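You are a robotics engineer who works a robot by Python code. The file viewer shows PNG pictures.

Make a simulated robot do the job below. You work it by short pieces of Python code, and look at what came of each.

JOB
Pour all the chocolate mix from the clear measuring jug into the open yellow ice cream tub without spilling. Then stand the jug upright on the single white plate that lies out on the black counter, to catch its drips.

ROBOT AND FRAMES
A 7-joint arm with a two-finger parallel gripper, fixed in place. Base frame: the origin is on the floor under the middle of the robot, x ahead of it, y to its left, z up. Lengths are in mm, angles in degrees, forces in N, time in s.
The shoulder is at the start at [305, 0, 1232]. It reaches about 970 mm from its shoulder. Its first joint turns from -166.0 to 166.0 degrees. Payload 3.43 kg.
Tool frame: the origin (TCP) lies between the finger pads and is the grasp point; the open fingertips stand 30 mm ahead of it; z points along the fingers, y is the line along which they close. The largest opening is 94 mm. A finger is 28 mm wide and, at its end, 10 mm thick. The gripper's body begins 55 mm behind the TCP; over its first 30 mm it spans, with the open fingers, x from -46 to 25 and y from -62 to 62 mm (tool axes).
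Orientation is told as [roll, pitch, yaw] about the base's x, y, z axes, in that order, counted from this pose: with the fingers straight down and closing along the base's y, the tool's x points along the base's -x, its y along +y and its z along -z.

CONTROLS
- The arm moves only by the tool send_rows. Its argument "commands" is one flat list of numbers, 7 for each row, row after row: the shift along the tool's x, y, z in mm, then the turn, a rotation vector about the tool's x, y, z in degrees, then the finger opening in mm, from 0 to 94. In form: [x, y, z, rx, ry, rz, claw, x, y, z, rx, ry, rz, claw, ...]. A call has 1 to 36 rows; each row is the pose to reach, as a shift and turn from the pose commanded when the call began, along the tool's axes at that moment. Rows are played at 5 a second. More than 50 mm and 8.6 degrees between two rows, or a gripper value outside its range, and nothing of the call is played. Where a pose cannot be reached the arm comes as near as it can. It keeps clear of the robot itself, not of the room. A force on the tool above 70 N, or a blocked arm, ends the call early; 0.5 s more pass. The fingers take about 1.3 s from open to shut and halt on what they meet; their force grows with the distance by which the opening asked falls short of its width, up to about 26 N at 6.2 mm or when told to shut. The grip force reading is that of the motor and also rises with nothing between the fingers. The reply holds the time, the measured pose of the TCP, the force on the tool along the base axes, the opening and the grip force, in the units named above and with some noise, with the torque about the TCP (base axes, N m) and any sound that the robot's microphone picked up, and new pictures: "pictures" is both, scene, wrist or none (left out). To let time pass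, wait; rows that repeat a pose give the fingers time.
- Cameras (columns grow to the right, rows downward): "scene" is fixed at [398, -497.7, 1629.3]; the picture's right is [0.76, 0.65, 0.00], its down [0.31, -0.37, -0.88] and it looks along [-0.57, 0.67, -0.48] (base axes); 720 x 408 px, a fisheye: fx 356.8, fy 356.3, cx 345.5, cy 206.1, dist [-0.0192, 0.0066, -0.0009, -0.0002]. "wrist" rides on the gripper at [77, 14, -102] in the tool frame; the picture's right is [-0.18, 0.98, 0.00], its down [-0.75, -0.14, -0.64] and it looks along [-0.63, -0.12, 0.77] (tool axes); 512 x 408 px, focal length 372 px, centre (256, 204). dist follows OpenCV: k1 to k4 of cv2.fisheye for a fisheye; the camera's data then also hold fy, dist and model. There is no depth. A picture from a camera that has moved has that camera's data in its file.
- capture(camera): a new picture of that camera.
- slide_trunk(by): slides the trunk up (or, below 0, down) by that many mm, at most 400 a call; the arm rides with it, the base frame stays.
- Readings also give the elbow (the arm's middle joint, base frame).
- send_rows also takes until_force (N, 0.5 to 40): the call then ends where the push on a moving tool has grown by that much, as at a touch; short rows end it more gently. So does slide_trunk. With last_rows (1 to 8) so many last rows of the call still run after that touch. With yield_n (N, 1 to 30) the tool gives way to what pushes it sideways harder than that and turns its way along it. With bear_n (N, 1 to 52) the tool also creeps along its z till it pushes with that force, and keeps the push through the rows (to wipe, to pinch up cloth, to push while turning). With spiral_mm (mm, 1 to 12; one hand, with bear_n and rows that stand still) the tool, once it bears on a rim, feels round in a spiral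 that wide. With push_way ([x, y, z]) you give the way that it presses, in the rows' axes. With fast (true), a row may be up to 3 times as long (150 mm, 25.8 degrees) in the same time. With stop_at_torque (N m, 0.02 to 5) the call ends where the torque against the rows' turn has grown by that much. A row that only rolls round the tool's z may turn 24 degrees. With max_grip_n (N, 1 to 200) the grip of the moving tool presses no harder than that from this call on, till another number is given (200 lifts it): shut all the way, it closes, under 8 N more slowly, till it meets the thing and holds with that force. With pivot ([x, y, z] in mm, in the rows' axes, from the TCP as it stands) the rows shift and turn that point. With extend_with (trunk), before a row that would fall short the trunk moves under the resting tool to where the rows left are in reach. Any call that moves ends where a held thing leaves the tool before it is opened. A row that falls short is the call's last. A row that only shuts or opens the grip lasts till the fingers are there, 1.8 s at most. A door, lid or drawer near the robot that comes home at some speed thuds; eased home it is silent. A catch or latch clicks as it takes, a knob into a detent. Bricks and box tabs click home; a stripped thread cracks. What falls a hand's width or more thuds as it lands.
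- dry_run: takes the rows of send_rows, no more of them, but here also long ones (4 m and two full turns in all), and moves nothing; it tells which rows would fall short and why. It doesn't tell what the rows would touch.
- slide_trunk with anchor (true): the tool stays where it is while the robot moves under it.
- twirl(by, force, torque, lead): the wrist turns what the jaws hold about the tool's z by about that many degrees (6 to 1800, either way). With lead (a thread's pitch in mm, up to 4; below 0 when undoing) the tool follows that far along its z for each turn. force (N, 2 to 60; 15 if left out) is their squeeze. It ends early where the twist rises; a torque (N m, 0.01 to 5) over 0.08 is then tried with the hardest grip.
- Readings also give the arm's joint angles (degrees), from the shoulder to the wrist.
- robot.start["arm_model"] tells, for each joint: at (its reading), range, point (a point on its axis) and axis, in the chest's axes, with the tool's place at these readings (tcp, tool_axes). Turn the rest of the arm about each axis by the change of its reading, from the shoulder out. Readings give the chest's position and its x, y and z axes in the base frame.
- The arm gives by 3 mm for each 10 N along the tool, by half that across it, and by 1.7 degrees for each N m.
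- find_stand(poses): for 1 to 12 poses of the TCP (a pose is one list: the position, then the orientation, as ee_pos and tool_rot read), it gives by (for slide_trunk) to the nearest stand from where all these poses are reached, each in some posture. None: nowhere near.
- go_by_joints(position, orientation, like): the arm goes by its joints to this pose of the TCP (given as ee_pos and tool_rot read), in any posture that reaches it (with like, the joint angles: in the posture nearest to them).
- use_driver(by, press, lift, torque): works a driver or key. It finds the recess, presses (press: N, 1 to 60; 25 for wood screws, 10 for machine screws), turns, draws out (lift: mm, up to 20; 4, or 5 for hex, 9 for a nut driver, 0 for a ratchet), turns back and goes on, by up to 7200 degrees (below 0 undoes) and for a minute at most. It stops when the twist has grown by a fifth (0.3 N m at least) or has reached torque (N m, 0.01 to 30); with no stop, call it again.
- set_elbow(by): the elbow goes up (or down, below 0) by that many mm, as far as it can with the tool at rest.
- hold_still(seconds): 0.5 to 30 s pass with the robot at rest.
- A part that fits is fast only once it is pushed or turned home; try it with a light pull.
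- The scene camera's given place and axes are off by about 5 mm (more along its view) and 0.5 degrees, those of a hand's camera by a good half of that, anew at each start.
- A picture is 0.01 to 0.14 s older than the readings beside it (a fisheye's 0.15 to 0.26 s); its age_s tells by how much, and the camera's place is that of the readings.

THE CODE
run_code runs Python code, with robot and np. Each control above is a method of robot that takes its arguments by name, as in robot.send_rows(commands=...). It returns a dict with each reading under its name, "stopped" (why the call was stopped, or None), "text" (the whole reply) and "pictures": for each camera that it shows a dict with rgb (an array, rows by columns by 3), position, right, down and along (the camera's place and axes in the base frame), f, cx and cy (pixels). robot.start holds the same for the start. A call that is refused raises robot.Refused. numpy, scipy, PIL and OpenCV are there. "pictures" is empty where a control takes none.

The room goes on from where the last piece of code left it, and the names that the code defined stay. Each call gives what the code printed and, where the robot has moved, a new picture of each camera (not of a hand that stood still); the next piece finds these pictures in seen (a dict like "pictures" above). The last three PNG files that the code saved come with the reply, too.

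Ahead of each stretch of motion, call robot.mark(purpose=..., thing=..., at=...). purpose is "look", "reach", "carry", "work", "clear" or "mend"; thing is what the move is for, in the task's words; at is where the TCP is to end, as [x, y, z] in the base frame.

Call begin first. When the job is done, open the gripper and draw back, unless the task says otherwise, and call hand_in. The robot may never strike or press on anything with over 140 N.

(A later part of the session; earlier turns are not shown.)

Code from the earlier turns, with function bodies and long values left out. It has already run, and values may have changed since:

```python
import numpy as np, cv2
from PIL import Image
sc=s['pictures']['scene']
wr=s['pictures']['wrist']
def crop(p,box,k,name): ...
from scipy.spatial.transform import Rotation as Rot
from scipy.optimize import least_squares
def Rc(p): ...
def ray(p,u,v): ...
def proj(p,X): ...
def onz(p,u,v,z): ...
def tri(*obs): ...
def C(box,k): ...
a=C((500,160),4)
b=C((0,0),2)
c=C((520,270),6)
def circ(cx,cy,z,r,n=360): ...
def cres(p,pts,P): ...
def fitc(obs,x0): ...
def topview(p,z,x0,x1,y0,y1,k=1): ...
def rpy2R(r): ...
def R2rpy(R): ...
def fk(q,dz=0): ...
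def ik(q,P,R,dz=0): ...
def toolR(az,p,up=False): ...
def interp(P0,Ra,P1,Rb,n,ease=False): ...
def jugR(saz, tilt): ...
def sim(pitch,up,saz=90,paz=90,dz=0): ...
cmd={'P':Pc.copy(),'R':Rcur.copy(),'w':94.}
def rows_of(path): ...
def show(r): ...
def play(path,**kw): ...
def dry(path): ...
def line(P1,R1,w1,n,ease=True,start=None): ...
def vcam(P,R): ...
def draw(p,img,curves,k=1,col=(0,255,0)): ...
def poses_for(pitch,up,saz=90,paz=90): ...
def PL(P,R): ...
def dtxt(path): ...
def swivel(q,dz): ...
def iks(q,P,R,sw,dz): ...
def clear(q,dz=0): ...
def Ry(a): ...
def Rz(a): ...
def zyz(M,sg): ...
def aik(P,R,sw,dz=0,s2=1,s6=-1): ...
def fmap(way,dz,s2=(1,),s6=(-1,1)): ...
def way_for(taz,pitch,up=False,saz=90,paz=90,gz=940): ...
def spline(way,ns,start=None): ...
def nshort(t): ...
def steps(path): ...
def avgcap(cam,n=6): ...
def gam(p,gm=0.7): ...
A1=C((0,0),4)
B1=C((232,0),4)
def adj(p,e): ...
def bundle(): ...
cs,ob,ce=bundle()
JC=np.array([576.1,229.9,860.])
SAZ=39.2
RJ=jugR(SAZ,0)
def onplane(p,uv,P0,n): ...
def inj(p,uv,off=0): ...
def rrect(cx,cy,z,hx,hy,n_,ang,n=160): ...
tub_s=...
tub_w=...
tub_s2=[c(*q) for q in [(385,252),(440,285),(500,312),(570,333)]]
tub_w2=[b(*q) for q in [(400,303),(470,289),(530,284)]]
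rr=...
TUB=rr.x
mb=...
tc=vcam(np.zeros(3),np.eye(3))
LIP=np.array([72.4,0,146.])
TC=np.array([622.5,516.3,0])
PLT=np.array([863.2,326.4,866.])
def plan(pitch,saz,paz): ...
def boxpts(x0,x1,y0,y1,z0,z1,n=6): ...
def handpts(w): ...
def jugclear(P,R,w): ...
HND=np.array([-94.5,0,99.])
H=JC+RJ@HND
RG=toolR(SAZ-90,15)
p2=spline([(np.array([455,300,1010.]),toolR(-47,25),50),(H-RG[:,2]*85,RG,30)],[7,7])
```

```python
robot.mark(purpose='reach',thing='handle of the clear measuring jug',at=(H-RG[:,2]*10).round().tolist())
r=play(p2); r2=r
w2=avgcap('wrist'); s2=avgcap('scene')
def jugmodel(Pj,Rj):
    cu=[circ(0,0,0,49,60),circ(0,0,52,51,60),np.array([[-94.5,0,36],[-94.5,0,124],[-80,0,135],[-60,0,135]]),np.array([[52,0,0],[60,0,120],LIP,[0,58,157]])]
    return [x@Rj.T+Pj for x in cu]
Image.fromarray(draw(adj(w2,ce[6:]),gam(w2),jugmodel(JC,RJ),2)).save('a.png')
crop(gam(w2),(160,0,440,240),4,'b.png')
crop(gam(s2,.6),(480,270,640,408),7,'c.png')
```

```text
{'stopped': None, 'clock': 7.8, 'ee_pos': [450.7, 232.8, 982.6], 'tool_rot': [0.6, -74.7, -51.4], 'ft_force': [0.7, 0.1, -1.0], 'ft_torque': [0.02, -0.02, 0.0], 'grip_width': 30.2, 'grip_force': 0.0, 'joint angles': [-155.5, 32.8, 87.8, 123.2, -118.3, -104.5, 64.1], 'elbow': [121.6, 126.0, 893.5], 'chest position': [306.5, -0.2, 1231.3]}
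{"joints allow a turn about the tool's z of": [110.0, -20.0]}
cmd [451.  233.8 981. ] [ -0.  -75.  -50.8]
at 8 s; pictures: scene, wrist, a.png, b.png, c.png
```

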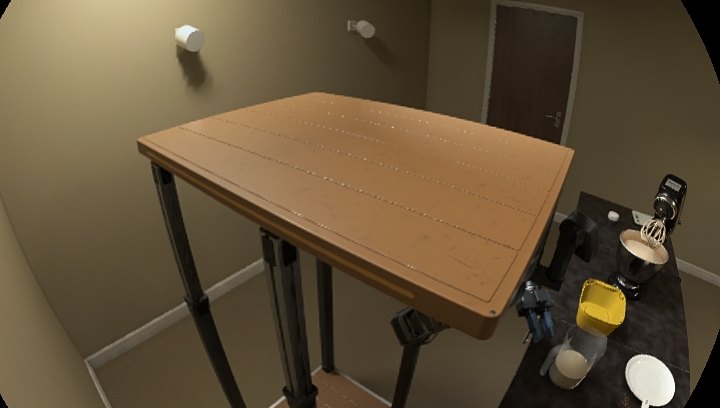

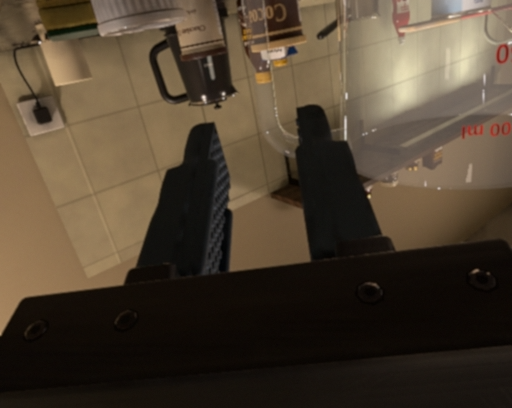

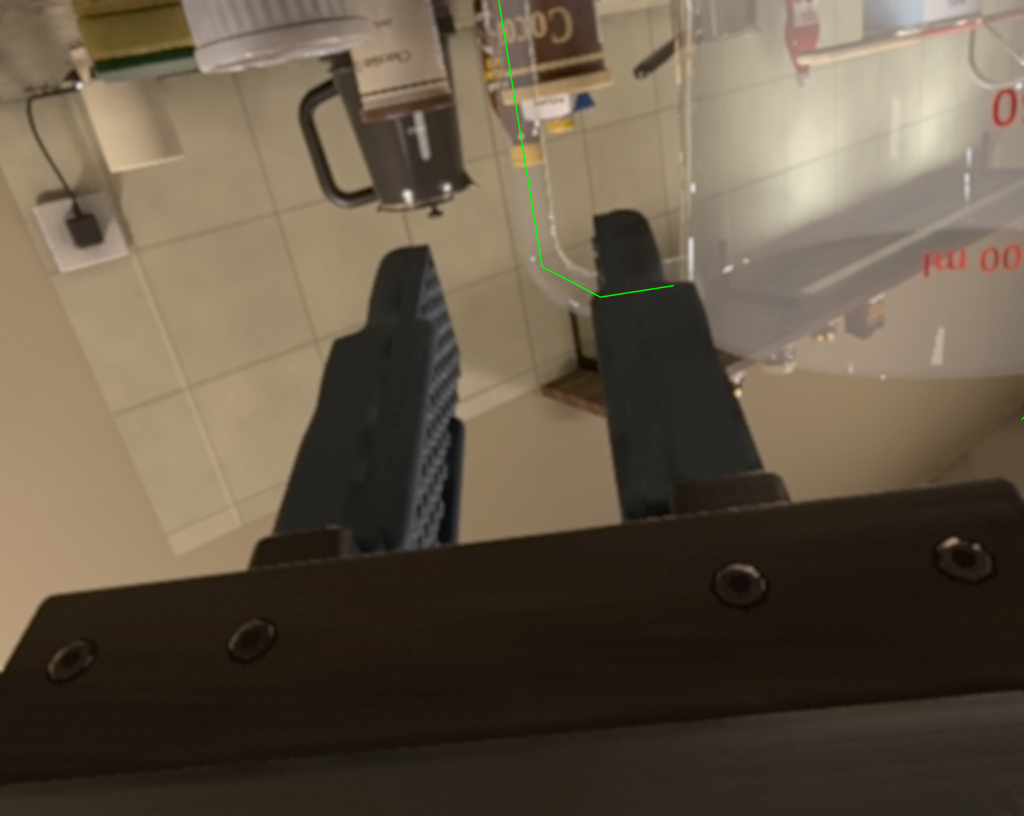

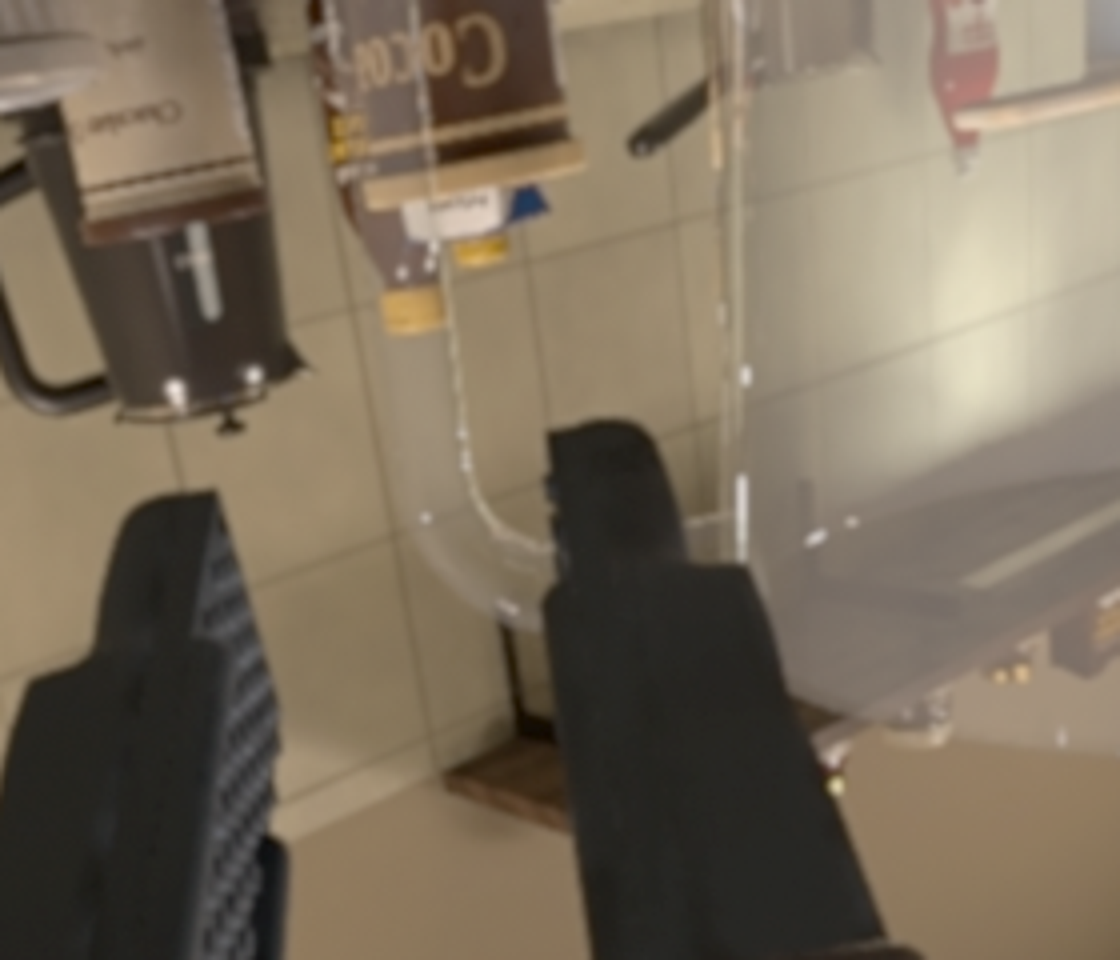

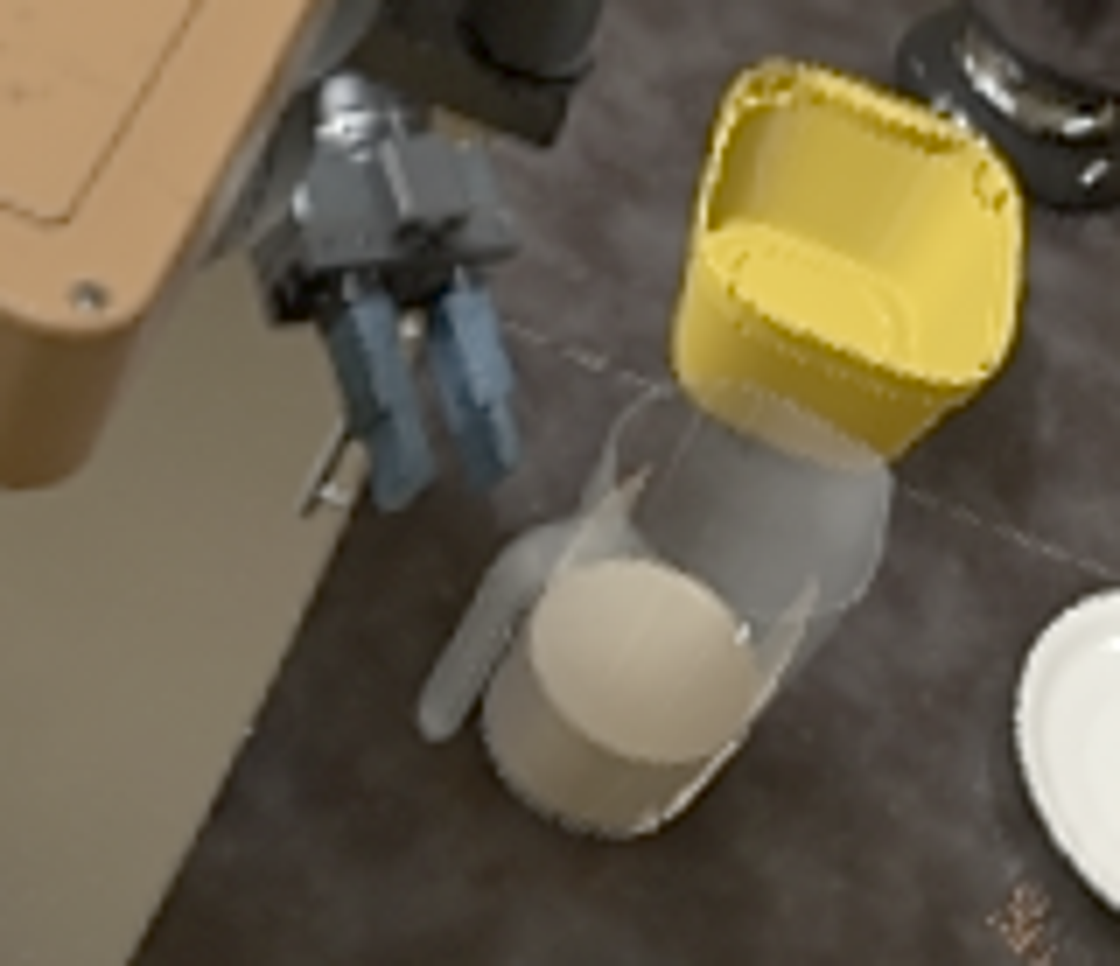

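```python
A2=C((160,0),4); w2a=adj(w2,ce[6:])
for pp in (w2a,w2):
    print('outer',[inj(pp,A2(*q)) for q in [(325,20),(350,200),(385,380),(402,500),(450,590),(530,628)]])
    print('inner',[inj(pp,A2(*q)) for q in [(418,20),(438,200),(461,380),(475,490),(505,533),(545,547)]])
    print('wall',[inj(pp,A2(*q)) for q in [(720,20),(720,200),(720,400),(722,510)]])
print('tips',[onplane(adj(tc,ce[6:]),A2(*q),np.array([12,0,0]),np.array([1,0,0]))[1:].round(1).tolist() for q in [(215,492),(548,432)]],[onplane(tc,A2(*q),np.array([12,0,0]),np.array([1,0,0]))[1:].round(1).tolist() for q in [(215,492),(548,432)]])
print('rail',[onplane(adj(tc,ce[6:]),b(*q),np.array([0,0,-55]),np.array([0,0,1])).round(1).tolist() for q in [(45,598),(1010,480)]])
Pm=np.array(r2['ee_pos']);Rm=rpy2R(r2['tool_rot'])
bx=[np.array([[-46,-62,z],[-46,62,z],[25,62,z],[25,-62,z],[-46,-62,z]])@Rm.T+Pm for z in (-55,)]+[np.array([[-14,y,-55],[-14,y,30],[14,y,30]])@Rm.T+Pm for y in (-20,20)]
Image.fromarray(draw(cs['s'],gam(s2,.6),bx+jugmodel(JC,RJ),10)[2700:3950,5000:6200]).save('a.png')
```

```text
outer [[-98.6, 60.8], [-99.4, 80.8], [-98.8, 102.9], [-99.3, 118.7], [-94.9, 132.1], [-84.8, 139.2]]
inner [[-87.7, 62.8], [-88.6, 82.7], [-89.1, 104.6], [-89.4, 119.0], [-86.3, 125.4], [-81.2, 128.2]]
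wall [[-52.8, 69.1], [-54.4, 88.7], [-56.4, 112.6], [-57.3, 127.0]]
outer [[-95.1, 59.9], [-95.9, 79.7], [-95.5, 101.8], [-96.1, 117.5], [-91.7, 130.8], [-81.7, 138.0]]
inner [[-84.3, 61.9], [-85.2, 81.7], [-85.8, 103.4], [-86.2, 117.8], [-83.1, 124.2], [-78.1, 127.0]]
wall [[-49.6, 68.3], [-51.2, 87.8], [-53.3, 111.6], [-54.3, 126.0]]
tips [[-17.7, 27.5], [14.6, 28.3]] [[-15.0, 30.9], [17.8, 31.4]]
rail [[19.4, -50.1, -55.0], [19.9, 46.6, -55.0]]
at 8 s; pictures: a.png
```

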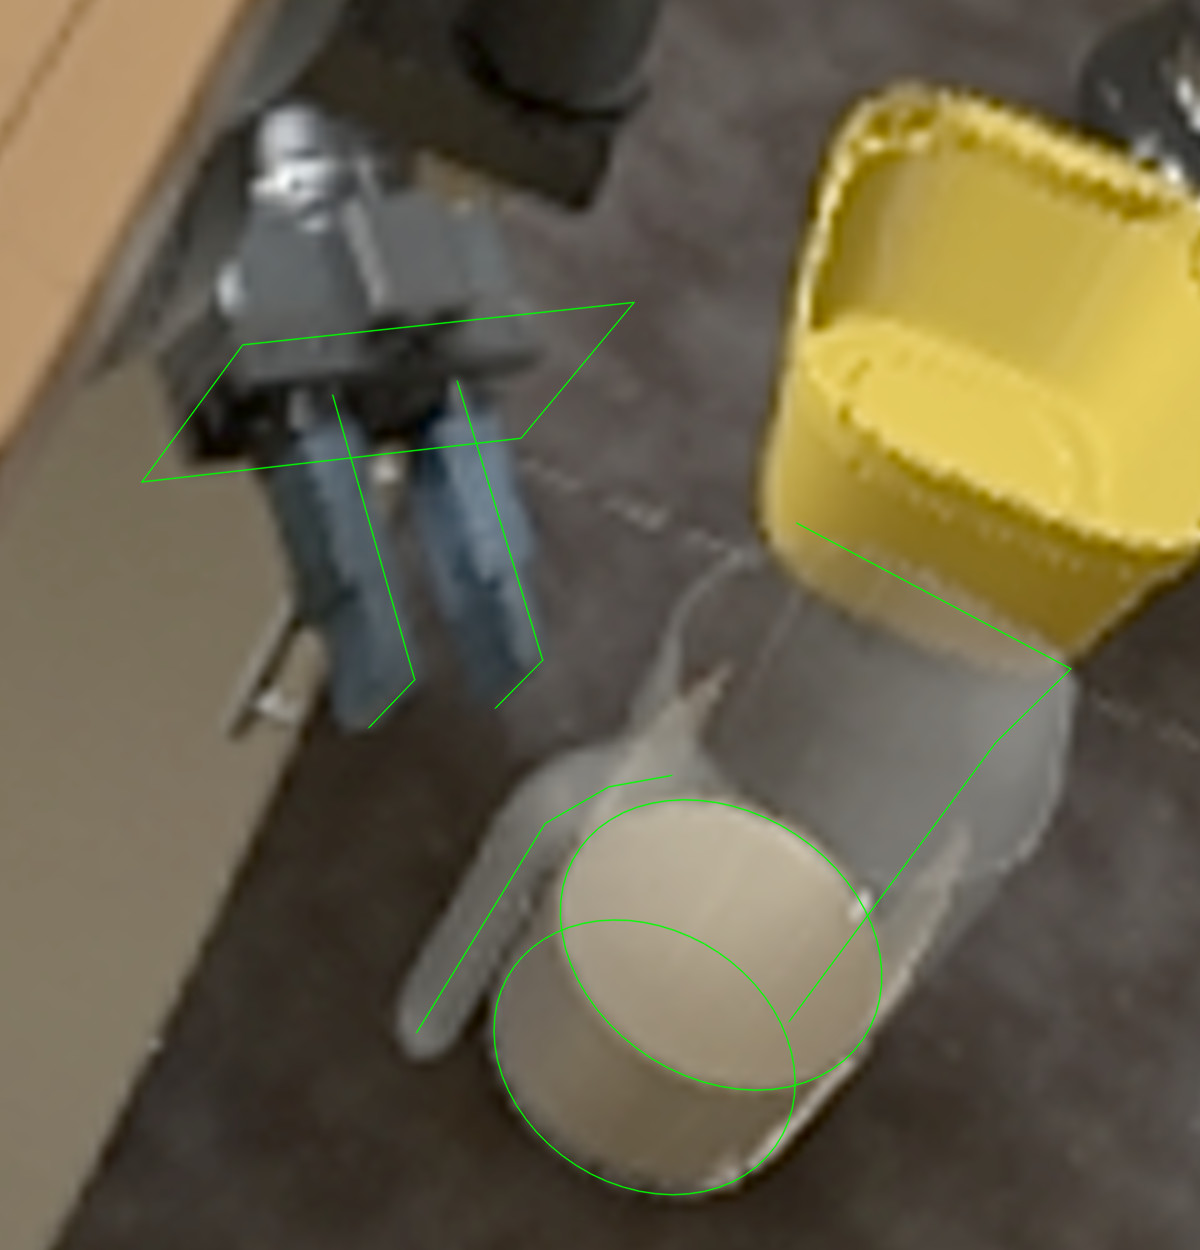

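```python
HND=np.array([-92.7,0,96.]); H=JC+RJ@HND; G=H-RG[:,2]*5
p3=line(G,RG,30,7)+[(G,RG,0)]
print(dtxt(p3))
robot.mark(purpose='reach',thing='handle of the clear measuring jug',at=G.round().tolist())
r=play(p3); r3=r
w3=avgcap('wrist'); s3=avgcap('scene')
Image.fromarray(draw(adj(w3,ce[6:]),gam(w3),jugmodel(JC,RJ),2)).save('a.png')
Image.fromarray(draw(cs['s'],gam(s3,.6),jugmodel(JC,RJ),8)[2300:3200,4050:5050]).save('b.png')
```

```text
every row is in reach
{'stopped': None, 'clock': 10.2, 'ee_pos': [500.8, 172.8, 960.4], 'tool_rot': [2.4, -75.0, -53.2], 'ft_force': [1.2, 0.5, 0.7], 'ft_torque': [0.26, -0.4, -0.01], 'grip_width': 14.1, 'grip_force': 26.0, 'joint angles': [-158.1, 37.7, 105.0, 129.3, -113.0, -89.0, 67.4], 'elbow': [101.3, 121.2, 906.5], 'chest position': [306.5, -0.3, 1231.1]}
{"joints allow a turn about the tool's z of": [110.0, -30.0]}
cmd [501.2 175.1 957.3] [  0.  -75.  -50.8]
at 10 s; pictures: scene, wrist, a.png, b.png
```

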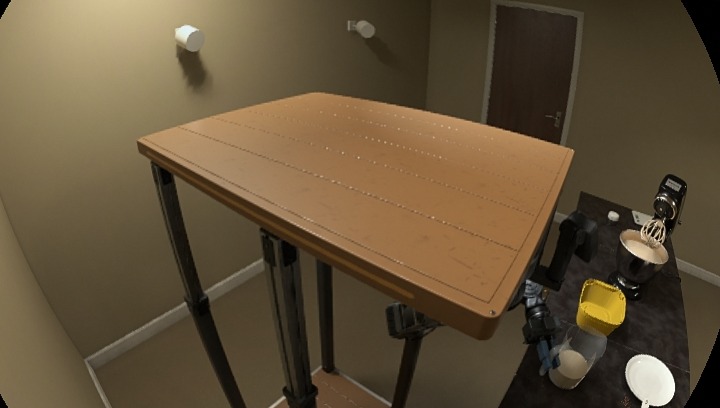

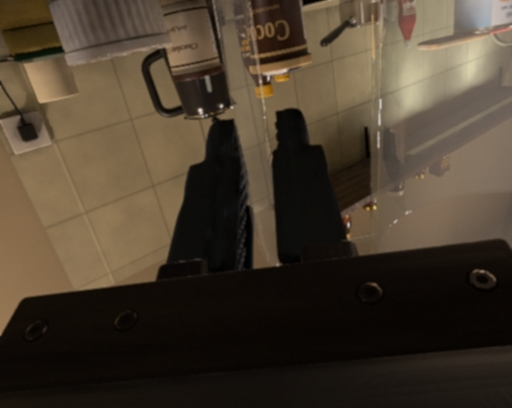

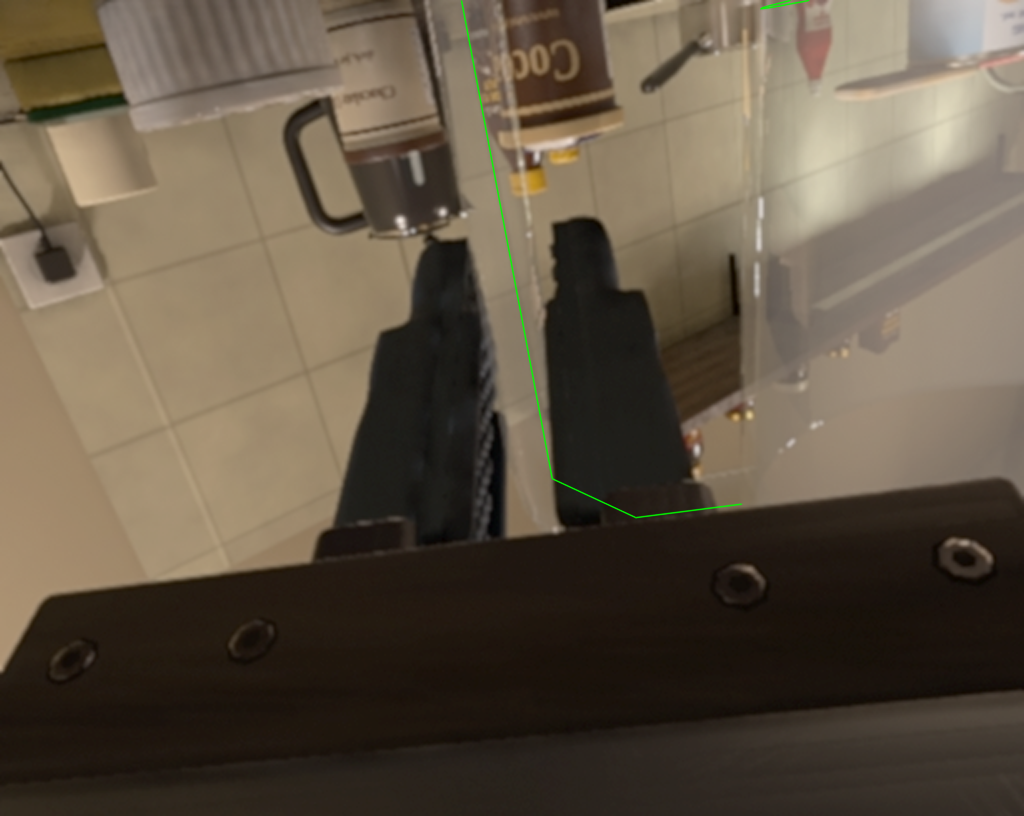

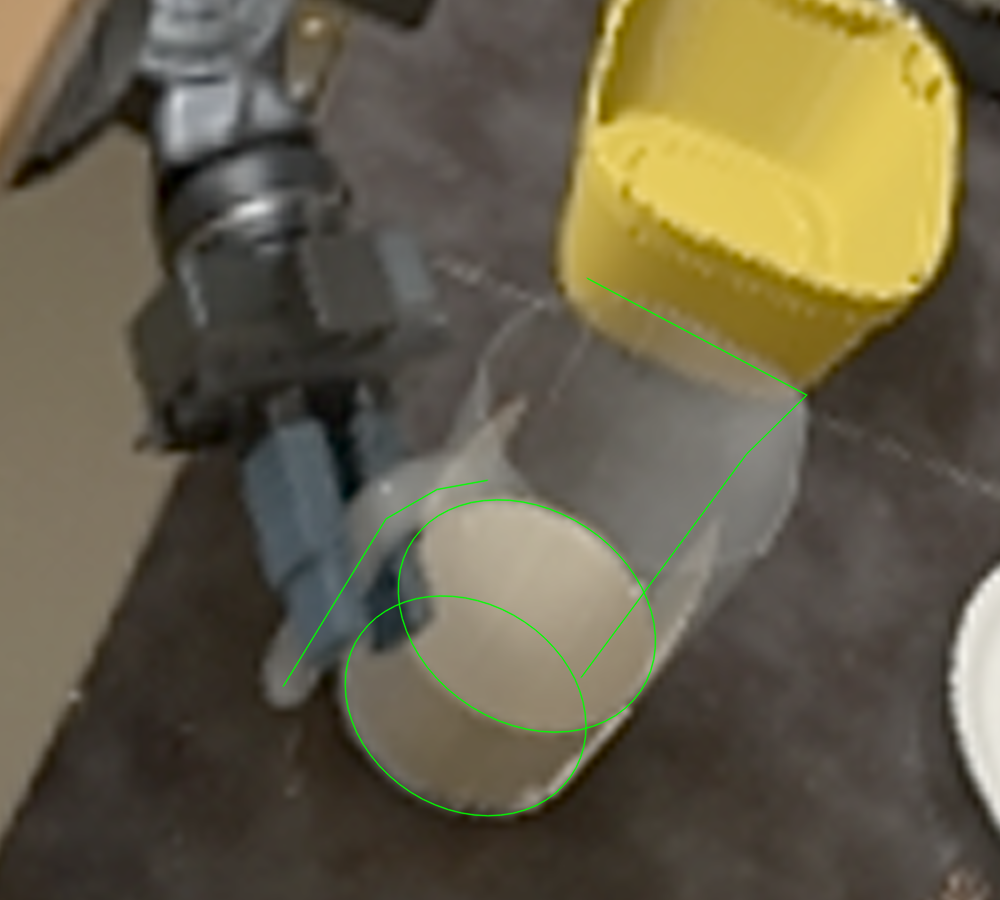

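```python
robot.mark(purpose='carry',thing='clear measuring jug',at=[622,350,1105])
r=robot.slide_trunk(by=100); show(r); r4=r
cmd['P']=cmd['P']+[0,0,100]
w4=avgcap('wrist'); s4=avgcap('scene')
def meas(r): return np.array(r['ee_pos']),rpy2R(r['tool_rot'])
P3,R3=meas(r3); jP=R3.T@(JC-P3); jR=R3.T@RJ
def jugof(P,R): return P+R@jP,R@jR
Image.fromarray(draw(adj(w4,ce[6:]),gam(w4),jugmodel(*jugof(*meas(r))),2)).save('a.png')
Image.fromarray(draw(cs['s'],gam(s4,.6),jugmodel(*jugof(*meas(r)))+[rrect(*TUB)],8)[2100:3200,4050:5250]).save('b.png')
```

```text
{'stopped': None, 'clock': 12.0, 'ee_pos': [501.5, 173.6, 1058.8], 'tool_rot': [-0.2, -74.9, -50.8], 'ft_force': [-0.1, -0.4, -4.0], 'ft_torque': [-0.25, 0.3, -0.02], 'grip_width': 14.2, 'grip_force': 26.1, 'joint angles': [-157.9, 37.9, 105.1, 129.2, -112.9, -89.0, 66.9], 'elbow': [99.7, 125.6, 1007.3], 'chest position': [307.1, 1.1, 1331.5]}
at 12 s; pictures: scene, wrist, a.png, b.png
```

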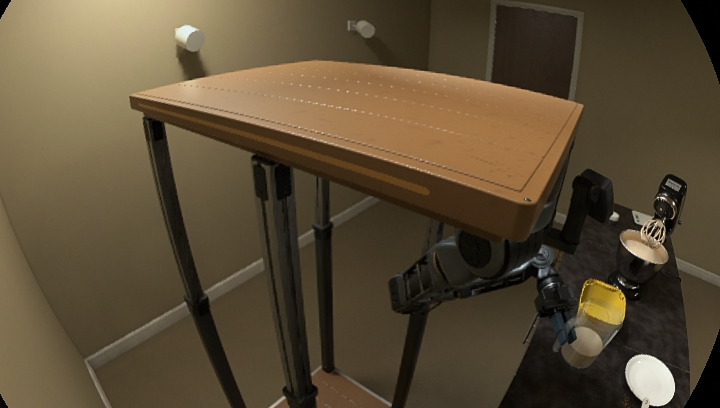

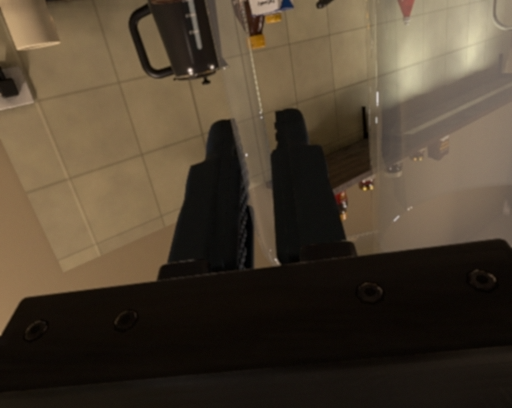

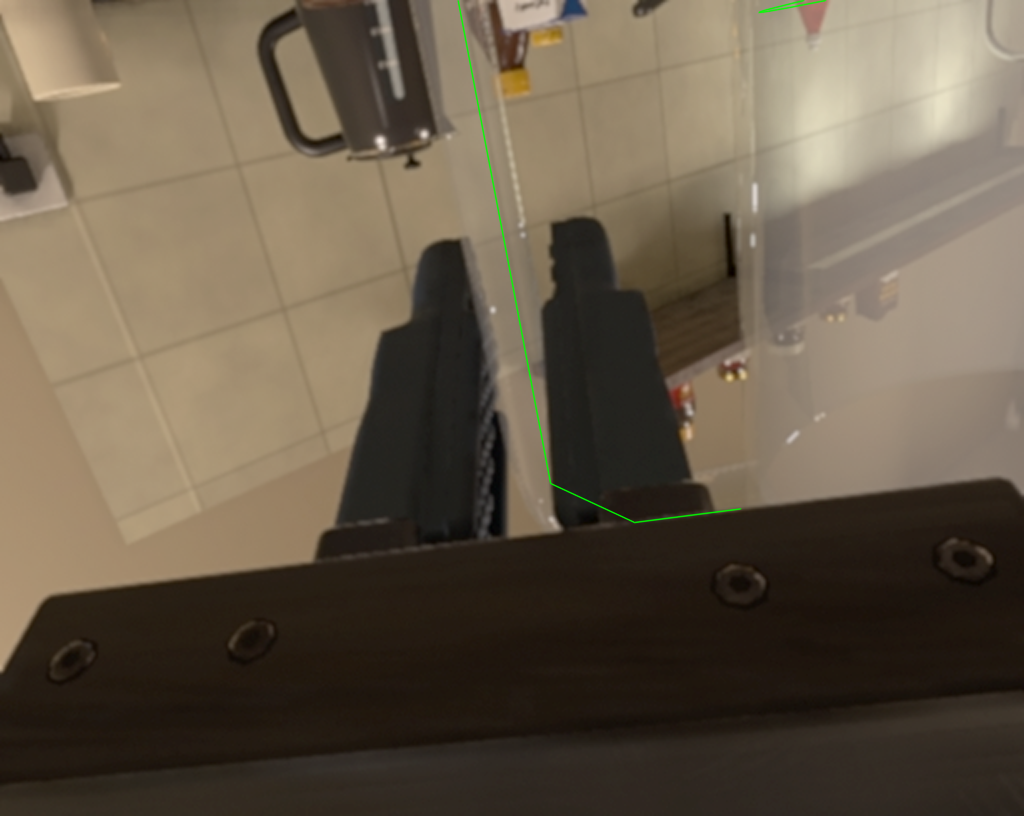

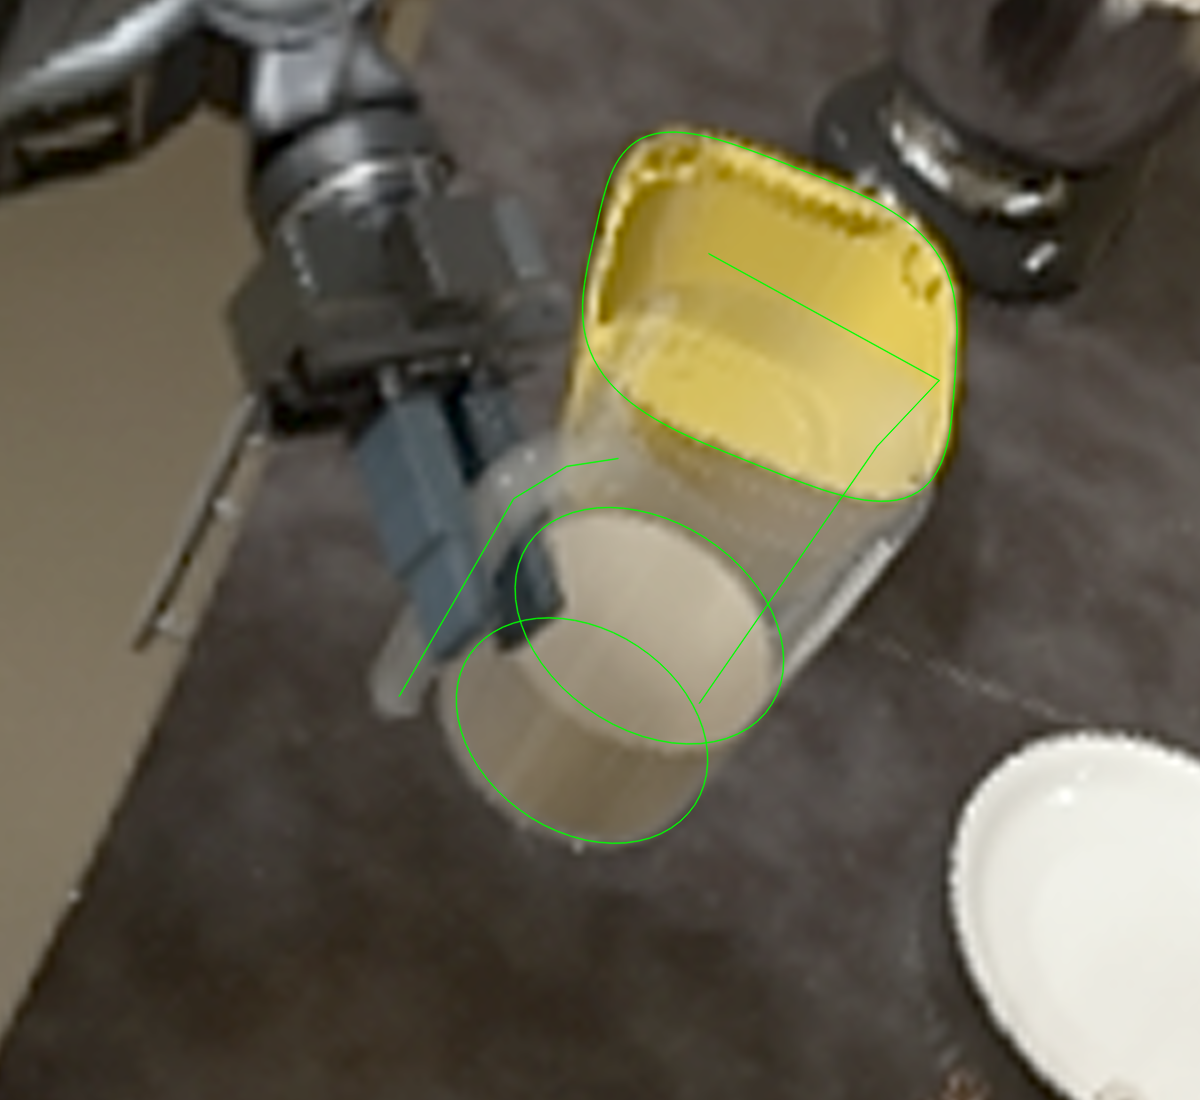

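```python
gx,gy,gz=np.meshgrid(np.arange(-60,61,2.),np.arange(-60,61,2.),np.arange(4,156,2.)); ins=np.hypot(gx,gy)<48+0.056*gz; VX=np.c_[gx[ins],gy[ins],gz[ins]]
print('now',(VX[:,2]<52).sum()*8/1000)
print([(t,int((((VX-LIP)@Ry(t).T)[:,2]<0).sum()*8/1000)) for t in range(45,105,5)])
JS=np.vstack([circ(0,0,z,50+0.058*z,40) for z in np.linspace(0,150,31)]+[[LIP],[[66,0,134]]]); TR=rrect(*TUB)
SAG=1.5; PAZ=80; sd=Rz(PAZ)[:,0]
jR=R3.T@jugR(SAZ,SAG); jP=R3.T@(H-P3)-jR@HND
def tool_at_lip(L,saz,t):
    Rj=jugR(saz,t); R=Rj@jR.T; return (np.array(L)-Rj@LIP-R@jP,R,0)
def tubclear(P,R):
    Pj,Rj=jugof(P,R); X=JS@Rj.T+Pj; Hh=np.vstack(list(handpts(14).values()))@R.T+P
    return round(np.linalg.norm(X[:,None]-TR[None],axis=2).min()),round(np.linalg.norm(Hh[:,None]-TR[None],axis=2).min()),round(X[:,2].min())
TT=[40,50,60,70,80,90,100,110,120]; ZZ=[1050,1020,998,981,969,963,961,961,961]; OO=[-32,-28,-25,-22,-20,-17,-14,-12,-10]
from scipy.interpolate import PchipInterpolator as PI
def pourpose(t): return tool_at_lip(TC+sd*float(PI(TT,OO)(t))+[0,0,float(PI(TT,ZZ)(t))],PAZ,t)
for t in TT:
    P,R,_=pourpose(t); print(t,P.round(),tubclear(P,R),(P-205*R[:,2]).round())
def jugstate(P,R):
    Pj,Rj=jugof(P,R); e=Rot.from_matrix(Rj).as_euler('ZYX',degrees=True); return Pj+Rj@LIP,e
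L0,e0=jugstate(cmd['P'],cmd['R']); print(L0,e0)
def ss(t): t=np.clip(t,0,1); return t*t*(3-2*t)
Pe,Re,_=pourpose(48); p5=[]; N=18
for i in range(1,N+1):
    u=ss(i/N); R=jugR(e0[0]+(PAZ-e0[0])*u,e0[1]+(48-e0[1])*ss((i/N-0.15)/0.85))@jR.T; p5.append((cmd['P']+(Pe-cmd['P'])*u,R,0))
print([tubclear(P,R)[0] for P,R,_ in p5],steps(p5))
print(dtxt(p5+[pourpose(t) for t in np.linspace(52,120,18)]))
```

```text
now 370.048
[(45, 565), (50, 458), (55, 338), (60, 229), (65, 137), (70, 65), (75, 18), (80, 0), (85, 0), (90, 0), (95, 0), (100, 0)]
40 [ 586.  331. 1122.] (34, 141, 953) [ 397.  397. 1164.]
50 [ 590.  349. 1119.] (30, 128, 943) [ 401.  422. 1154.]
60 [ 594.  371. 1120.] (27, 122, 944) [ 406.  450. 1148.]
70 [ 598.  397. 1122.] (27, 119, 952) [ 412.  480. 1142.]
80 [ 603.  424. 1125.] (30, 120, 966) [ 417.  510. 1136.]
90 [ 608.  455. 1130.] (39, 125, 963) [ 423.  542. 1132.]
100 [ 614.  487. 1133.] (52, 121, 961) [ 428.  573. 1126.]
110 [ 620.  519. 1134.] (65, 113, 961) [ 433.  603. 1117.]
120 [ 625.  550. 1128.] (62, 100, 961) [ 438.  631. 1103.]
[ 633.78305801  279.16229588 1096.73014838] [3.92821806e+01 2.12097763e+00 1.34598233e-02]
[134, 128, 120, 109, 99, 88, 77, 67, 58, 50, 44, 39, 35, 33, 31, 31, 31, 31] (np.float64(16.7), np.float64(5.6))
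every row is in reach
at 12 s; pictures: scene, wrist
```

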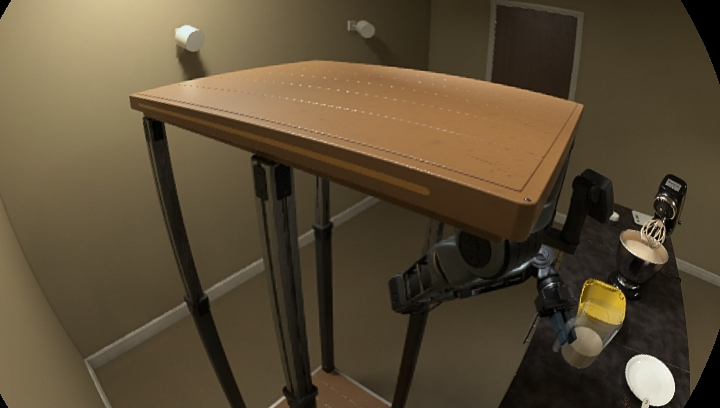

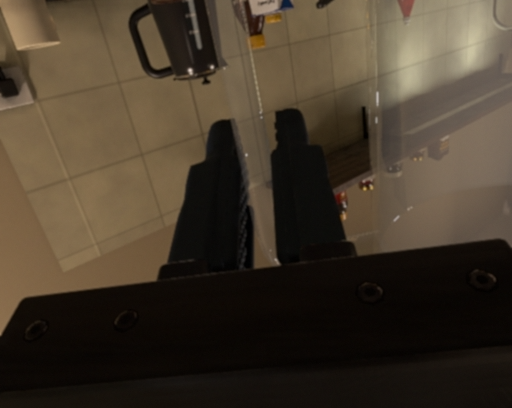

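```python
ZZ=[1042,1013,991,974,962,957,955,955,955]
print([tubclear(*pourpose(t)[:2])[0] for t in TT])
Pe,Re,_=pourpose(42); p5=[]; N=18
for i in range(1,N+1):
    u=ss(i/N); R=jugR(e0[0]+(PAZ-e0[0])*u,e0[1]+(42-e0[1])*ss((i/N-0.1)/0.9))@jR.T; p5.append((cmd['P']+(Pe-cmd['P'])*u,R,0))
t=dtxt(p5); print(t,[tubclear(P,R)[0] for P,R,_ in p5]); assert nshort(t)==0
robot.mark(purpose='carry',thing='clear measuring jug',at=Pe.round().tolist())
r=play(p5)
def look(r,extra=[]):
    global sN,wN
    sN=robot.capture(camera='scene')['pictures']['scene']
    print('lip',[x.round(1) for x in jugstate(*meas(r))])
    Image.fromarray(np.hstack([draw(cs['s'],gam(sN,.7),jugmodel(*jugof(*meas(r)))+[rrect(*TUB)]+extra,5)[950:2040,2700:3500],draw(cs['s'],gam(sN,.7),[],5)[950:2040,2700:3500]])).save('a.png')
look(r)
```

```text
[29, 24, 21, 20, 23, 33, 46, 61, 58]
every row is in reach [134, 128, 121, 112, 102, 92, 81, 71, 62, 53, 46, 41, 36, 32, 30, 29, 28, 28]
{'stopped': None, 'clock': 16.1, 'ee_pos': [587.1, 332.6, 1115.5], 'tool_rot': [-73.0, -48.1, 57.7], 'ft_force': [-0.5, 0.2, -4.0], 'ft_torque': [-0.2, 0.04, -0.01], 'grip_width': 14.2, 'grip_force': 26.0, 'joint angles': [-137.9, 31.8, 77.8, 120.8, -100.6, -71.5, 9.8], 'elbow': [170.1, 173.1, 991.3], 'chest position': [307.2, 1.4, 1331.1]}
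{"joints allow a turn about the tool's z of": [160.0, -20.0]}
cmd [ 587.   334.  1113.4] [-72.9 -47.9  57.3]
lip [array([ 616.8,  484.6, 1038.2]), array([80.1, 41.8, -0.2])]
at 16 s; pictures: scene, wrist, a.png
```

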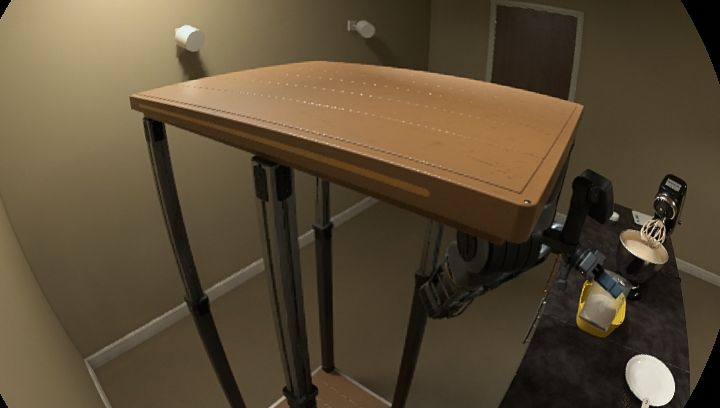

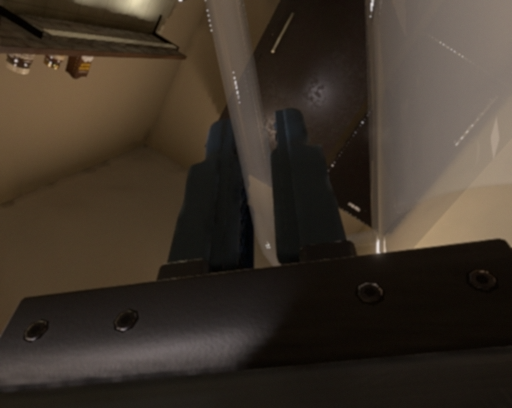

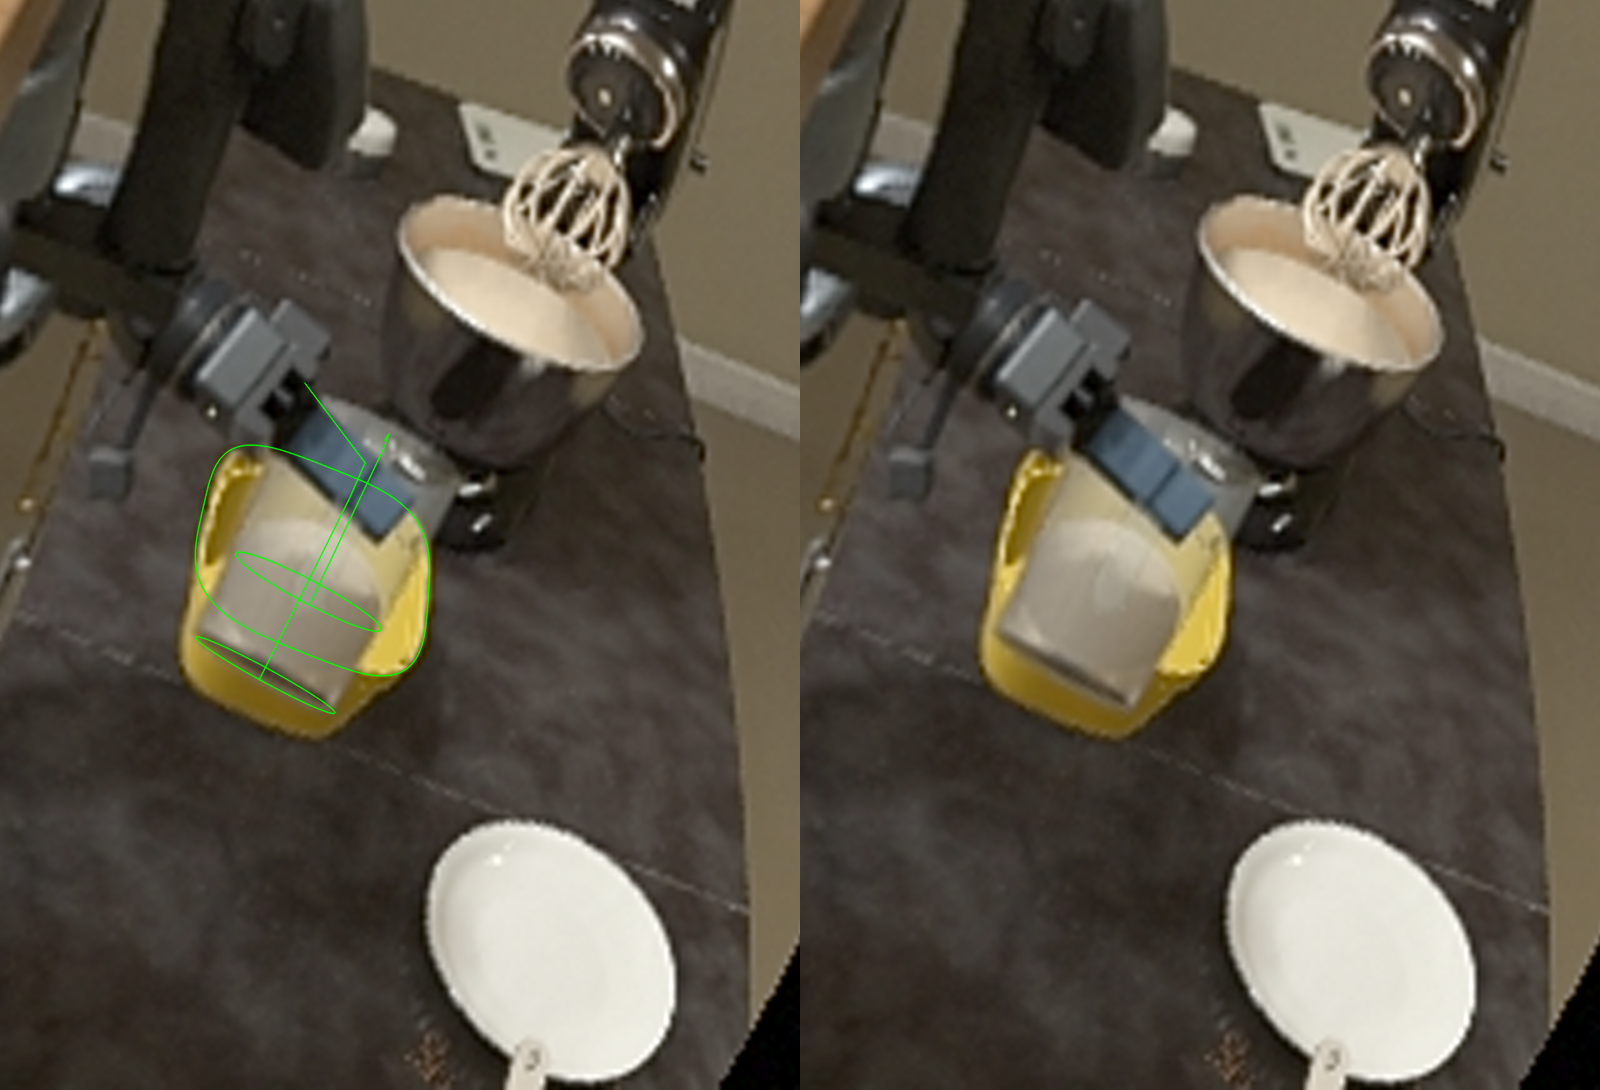

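```python
ta=PI([0,2,7,36],[42,44,52,71])(np.arange(1,37)); tb=PI([0,14,24,34,36],[71,82,96,114,115])(np.arange(1,37))
pa=[pourpose(t) for t in ta]; pb=[pourpose(t) for t in tb]
t=dtxt(pa); t2=dtxt(pa[1::2]+pb[1::2]); print(t,t2); assert nshort(t)==0 and nshort(t2)==0
robot.mark(purpose='work',thing='pour the chocolate mix from the jug into the yellow ice cream tub',at=pb[-1][0].round().tolist())
ra=play(pa,pictures='both'); r=ra
if ra['stopped'] is None and ra['ft_force'][2]>-3.6:
    r=play(pb)
crop(gam(ra['pictures']['scene']),(540,190,700,408),5,'b.png'); Image.fromarray(ra['pictures']['wrist']['rgb']).save('c.png')
look(r)
```

```text
every row is in reach every row is in reach
{'stopped': None, 'clock': 23.7, 'ee_pos': [599.5, 397.1, 1118.2], 'tool_rot': [-84.4, -20.2, 64.1], 'ft_force': [0.1, 0.6, -2.4], 'ft_torque': [0.01, 0.01, 0.02], 'grip_width': 14.1, 'grip_force': 26.0, 'joint angles': [-125.7, 36.7, 68.2, 104.6, -113.4, -72.8, -7.3], 'elbow': [183.9, 227.2, 1016.6], 'chest position': [307.2, 1.5, 1331.4]}
{"joints allow a turn about the tool's z of": [180.0, -20.0]}
cmd [ 598.5  399.4 1115.6] [-84.4 -20.4  64. ]
{'stopped': None, 'clock': 31.2, 'ee_pos': [622.3, 532.9, 1127.7], 'tool_rot': [-96.3, 21.9, 63.7], 'ft_force': [-0.3, -0.3, -0.8], 'ft_torque': [0.13, 0.0, 0.01], 'grip_width': 13.7, 'grip_force': 26.2, 'joint angles': [-108.1, 49.5, 59.7, 70.8, -135.5, -75.8, -29.3], 'elbow': [239.9, 315.0, 1087.3], 'chest position': [305.4, 1.9, 1331.6]}
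{"joints allow a turn about the tool's z of": [210.0, -150.0]}
cmd [ 622.4  534.8 1125.6] [-96.3  22.   63.8]
lip [array([620.6, 504. , 957. ]), array([-100. ,   65.1, -179.9])]
at 32 s; pictures: scene, wrist, b.png, c.png, a.png
```

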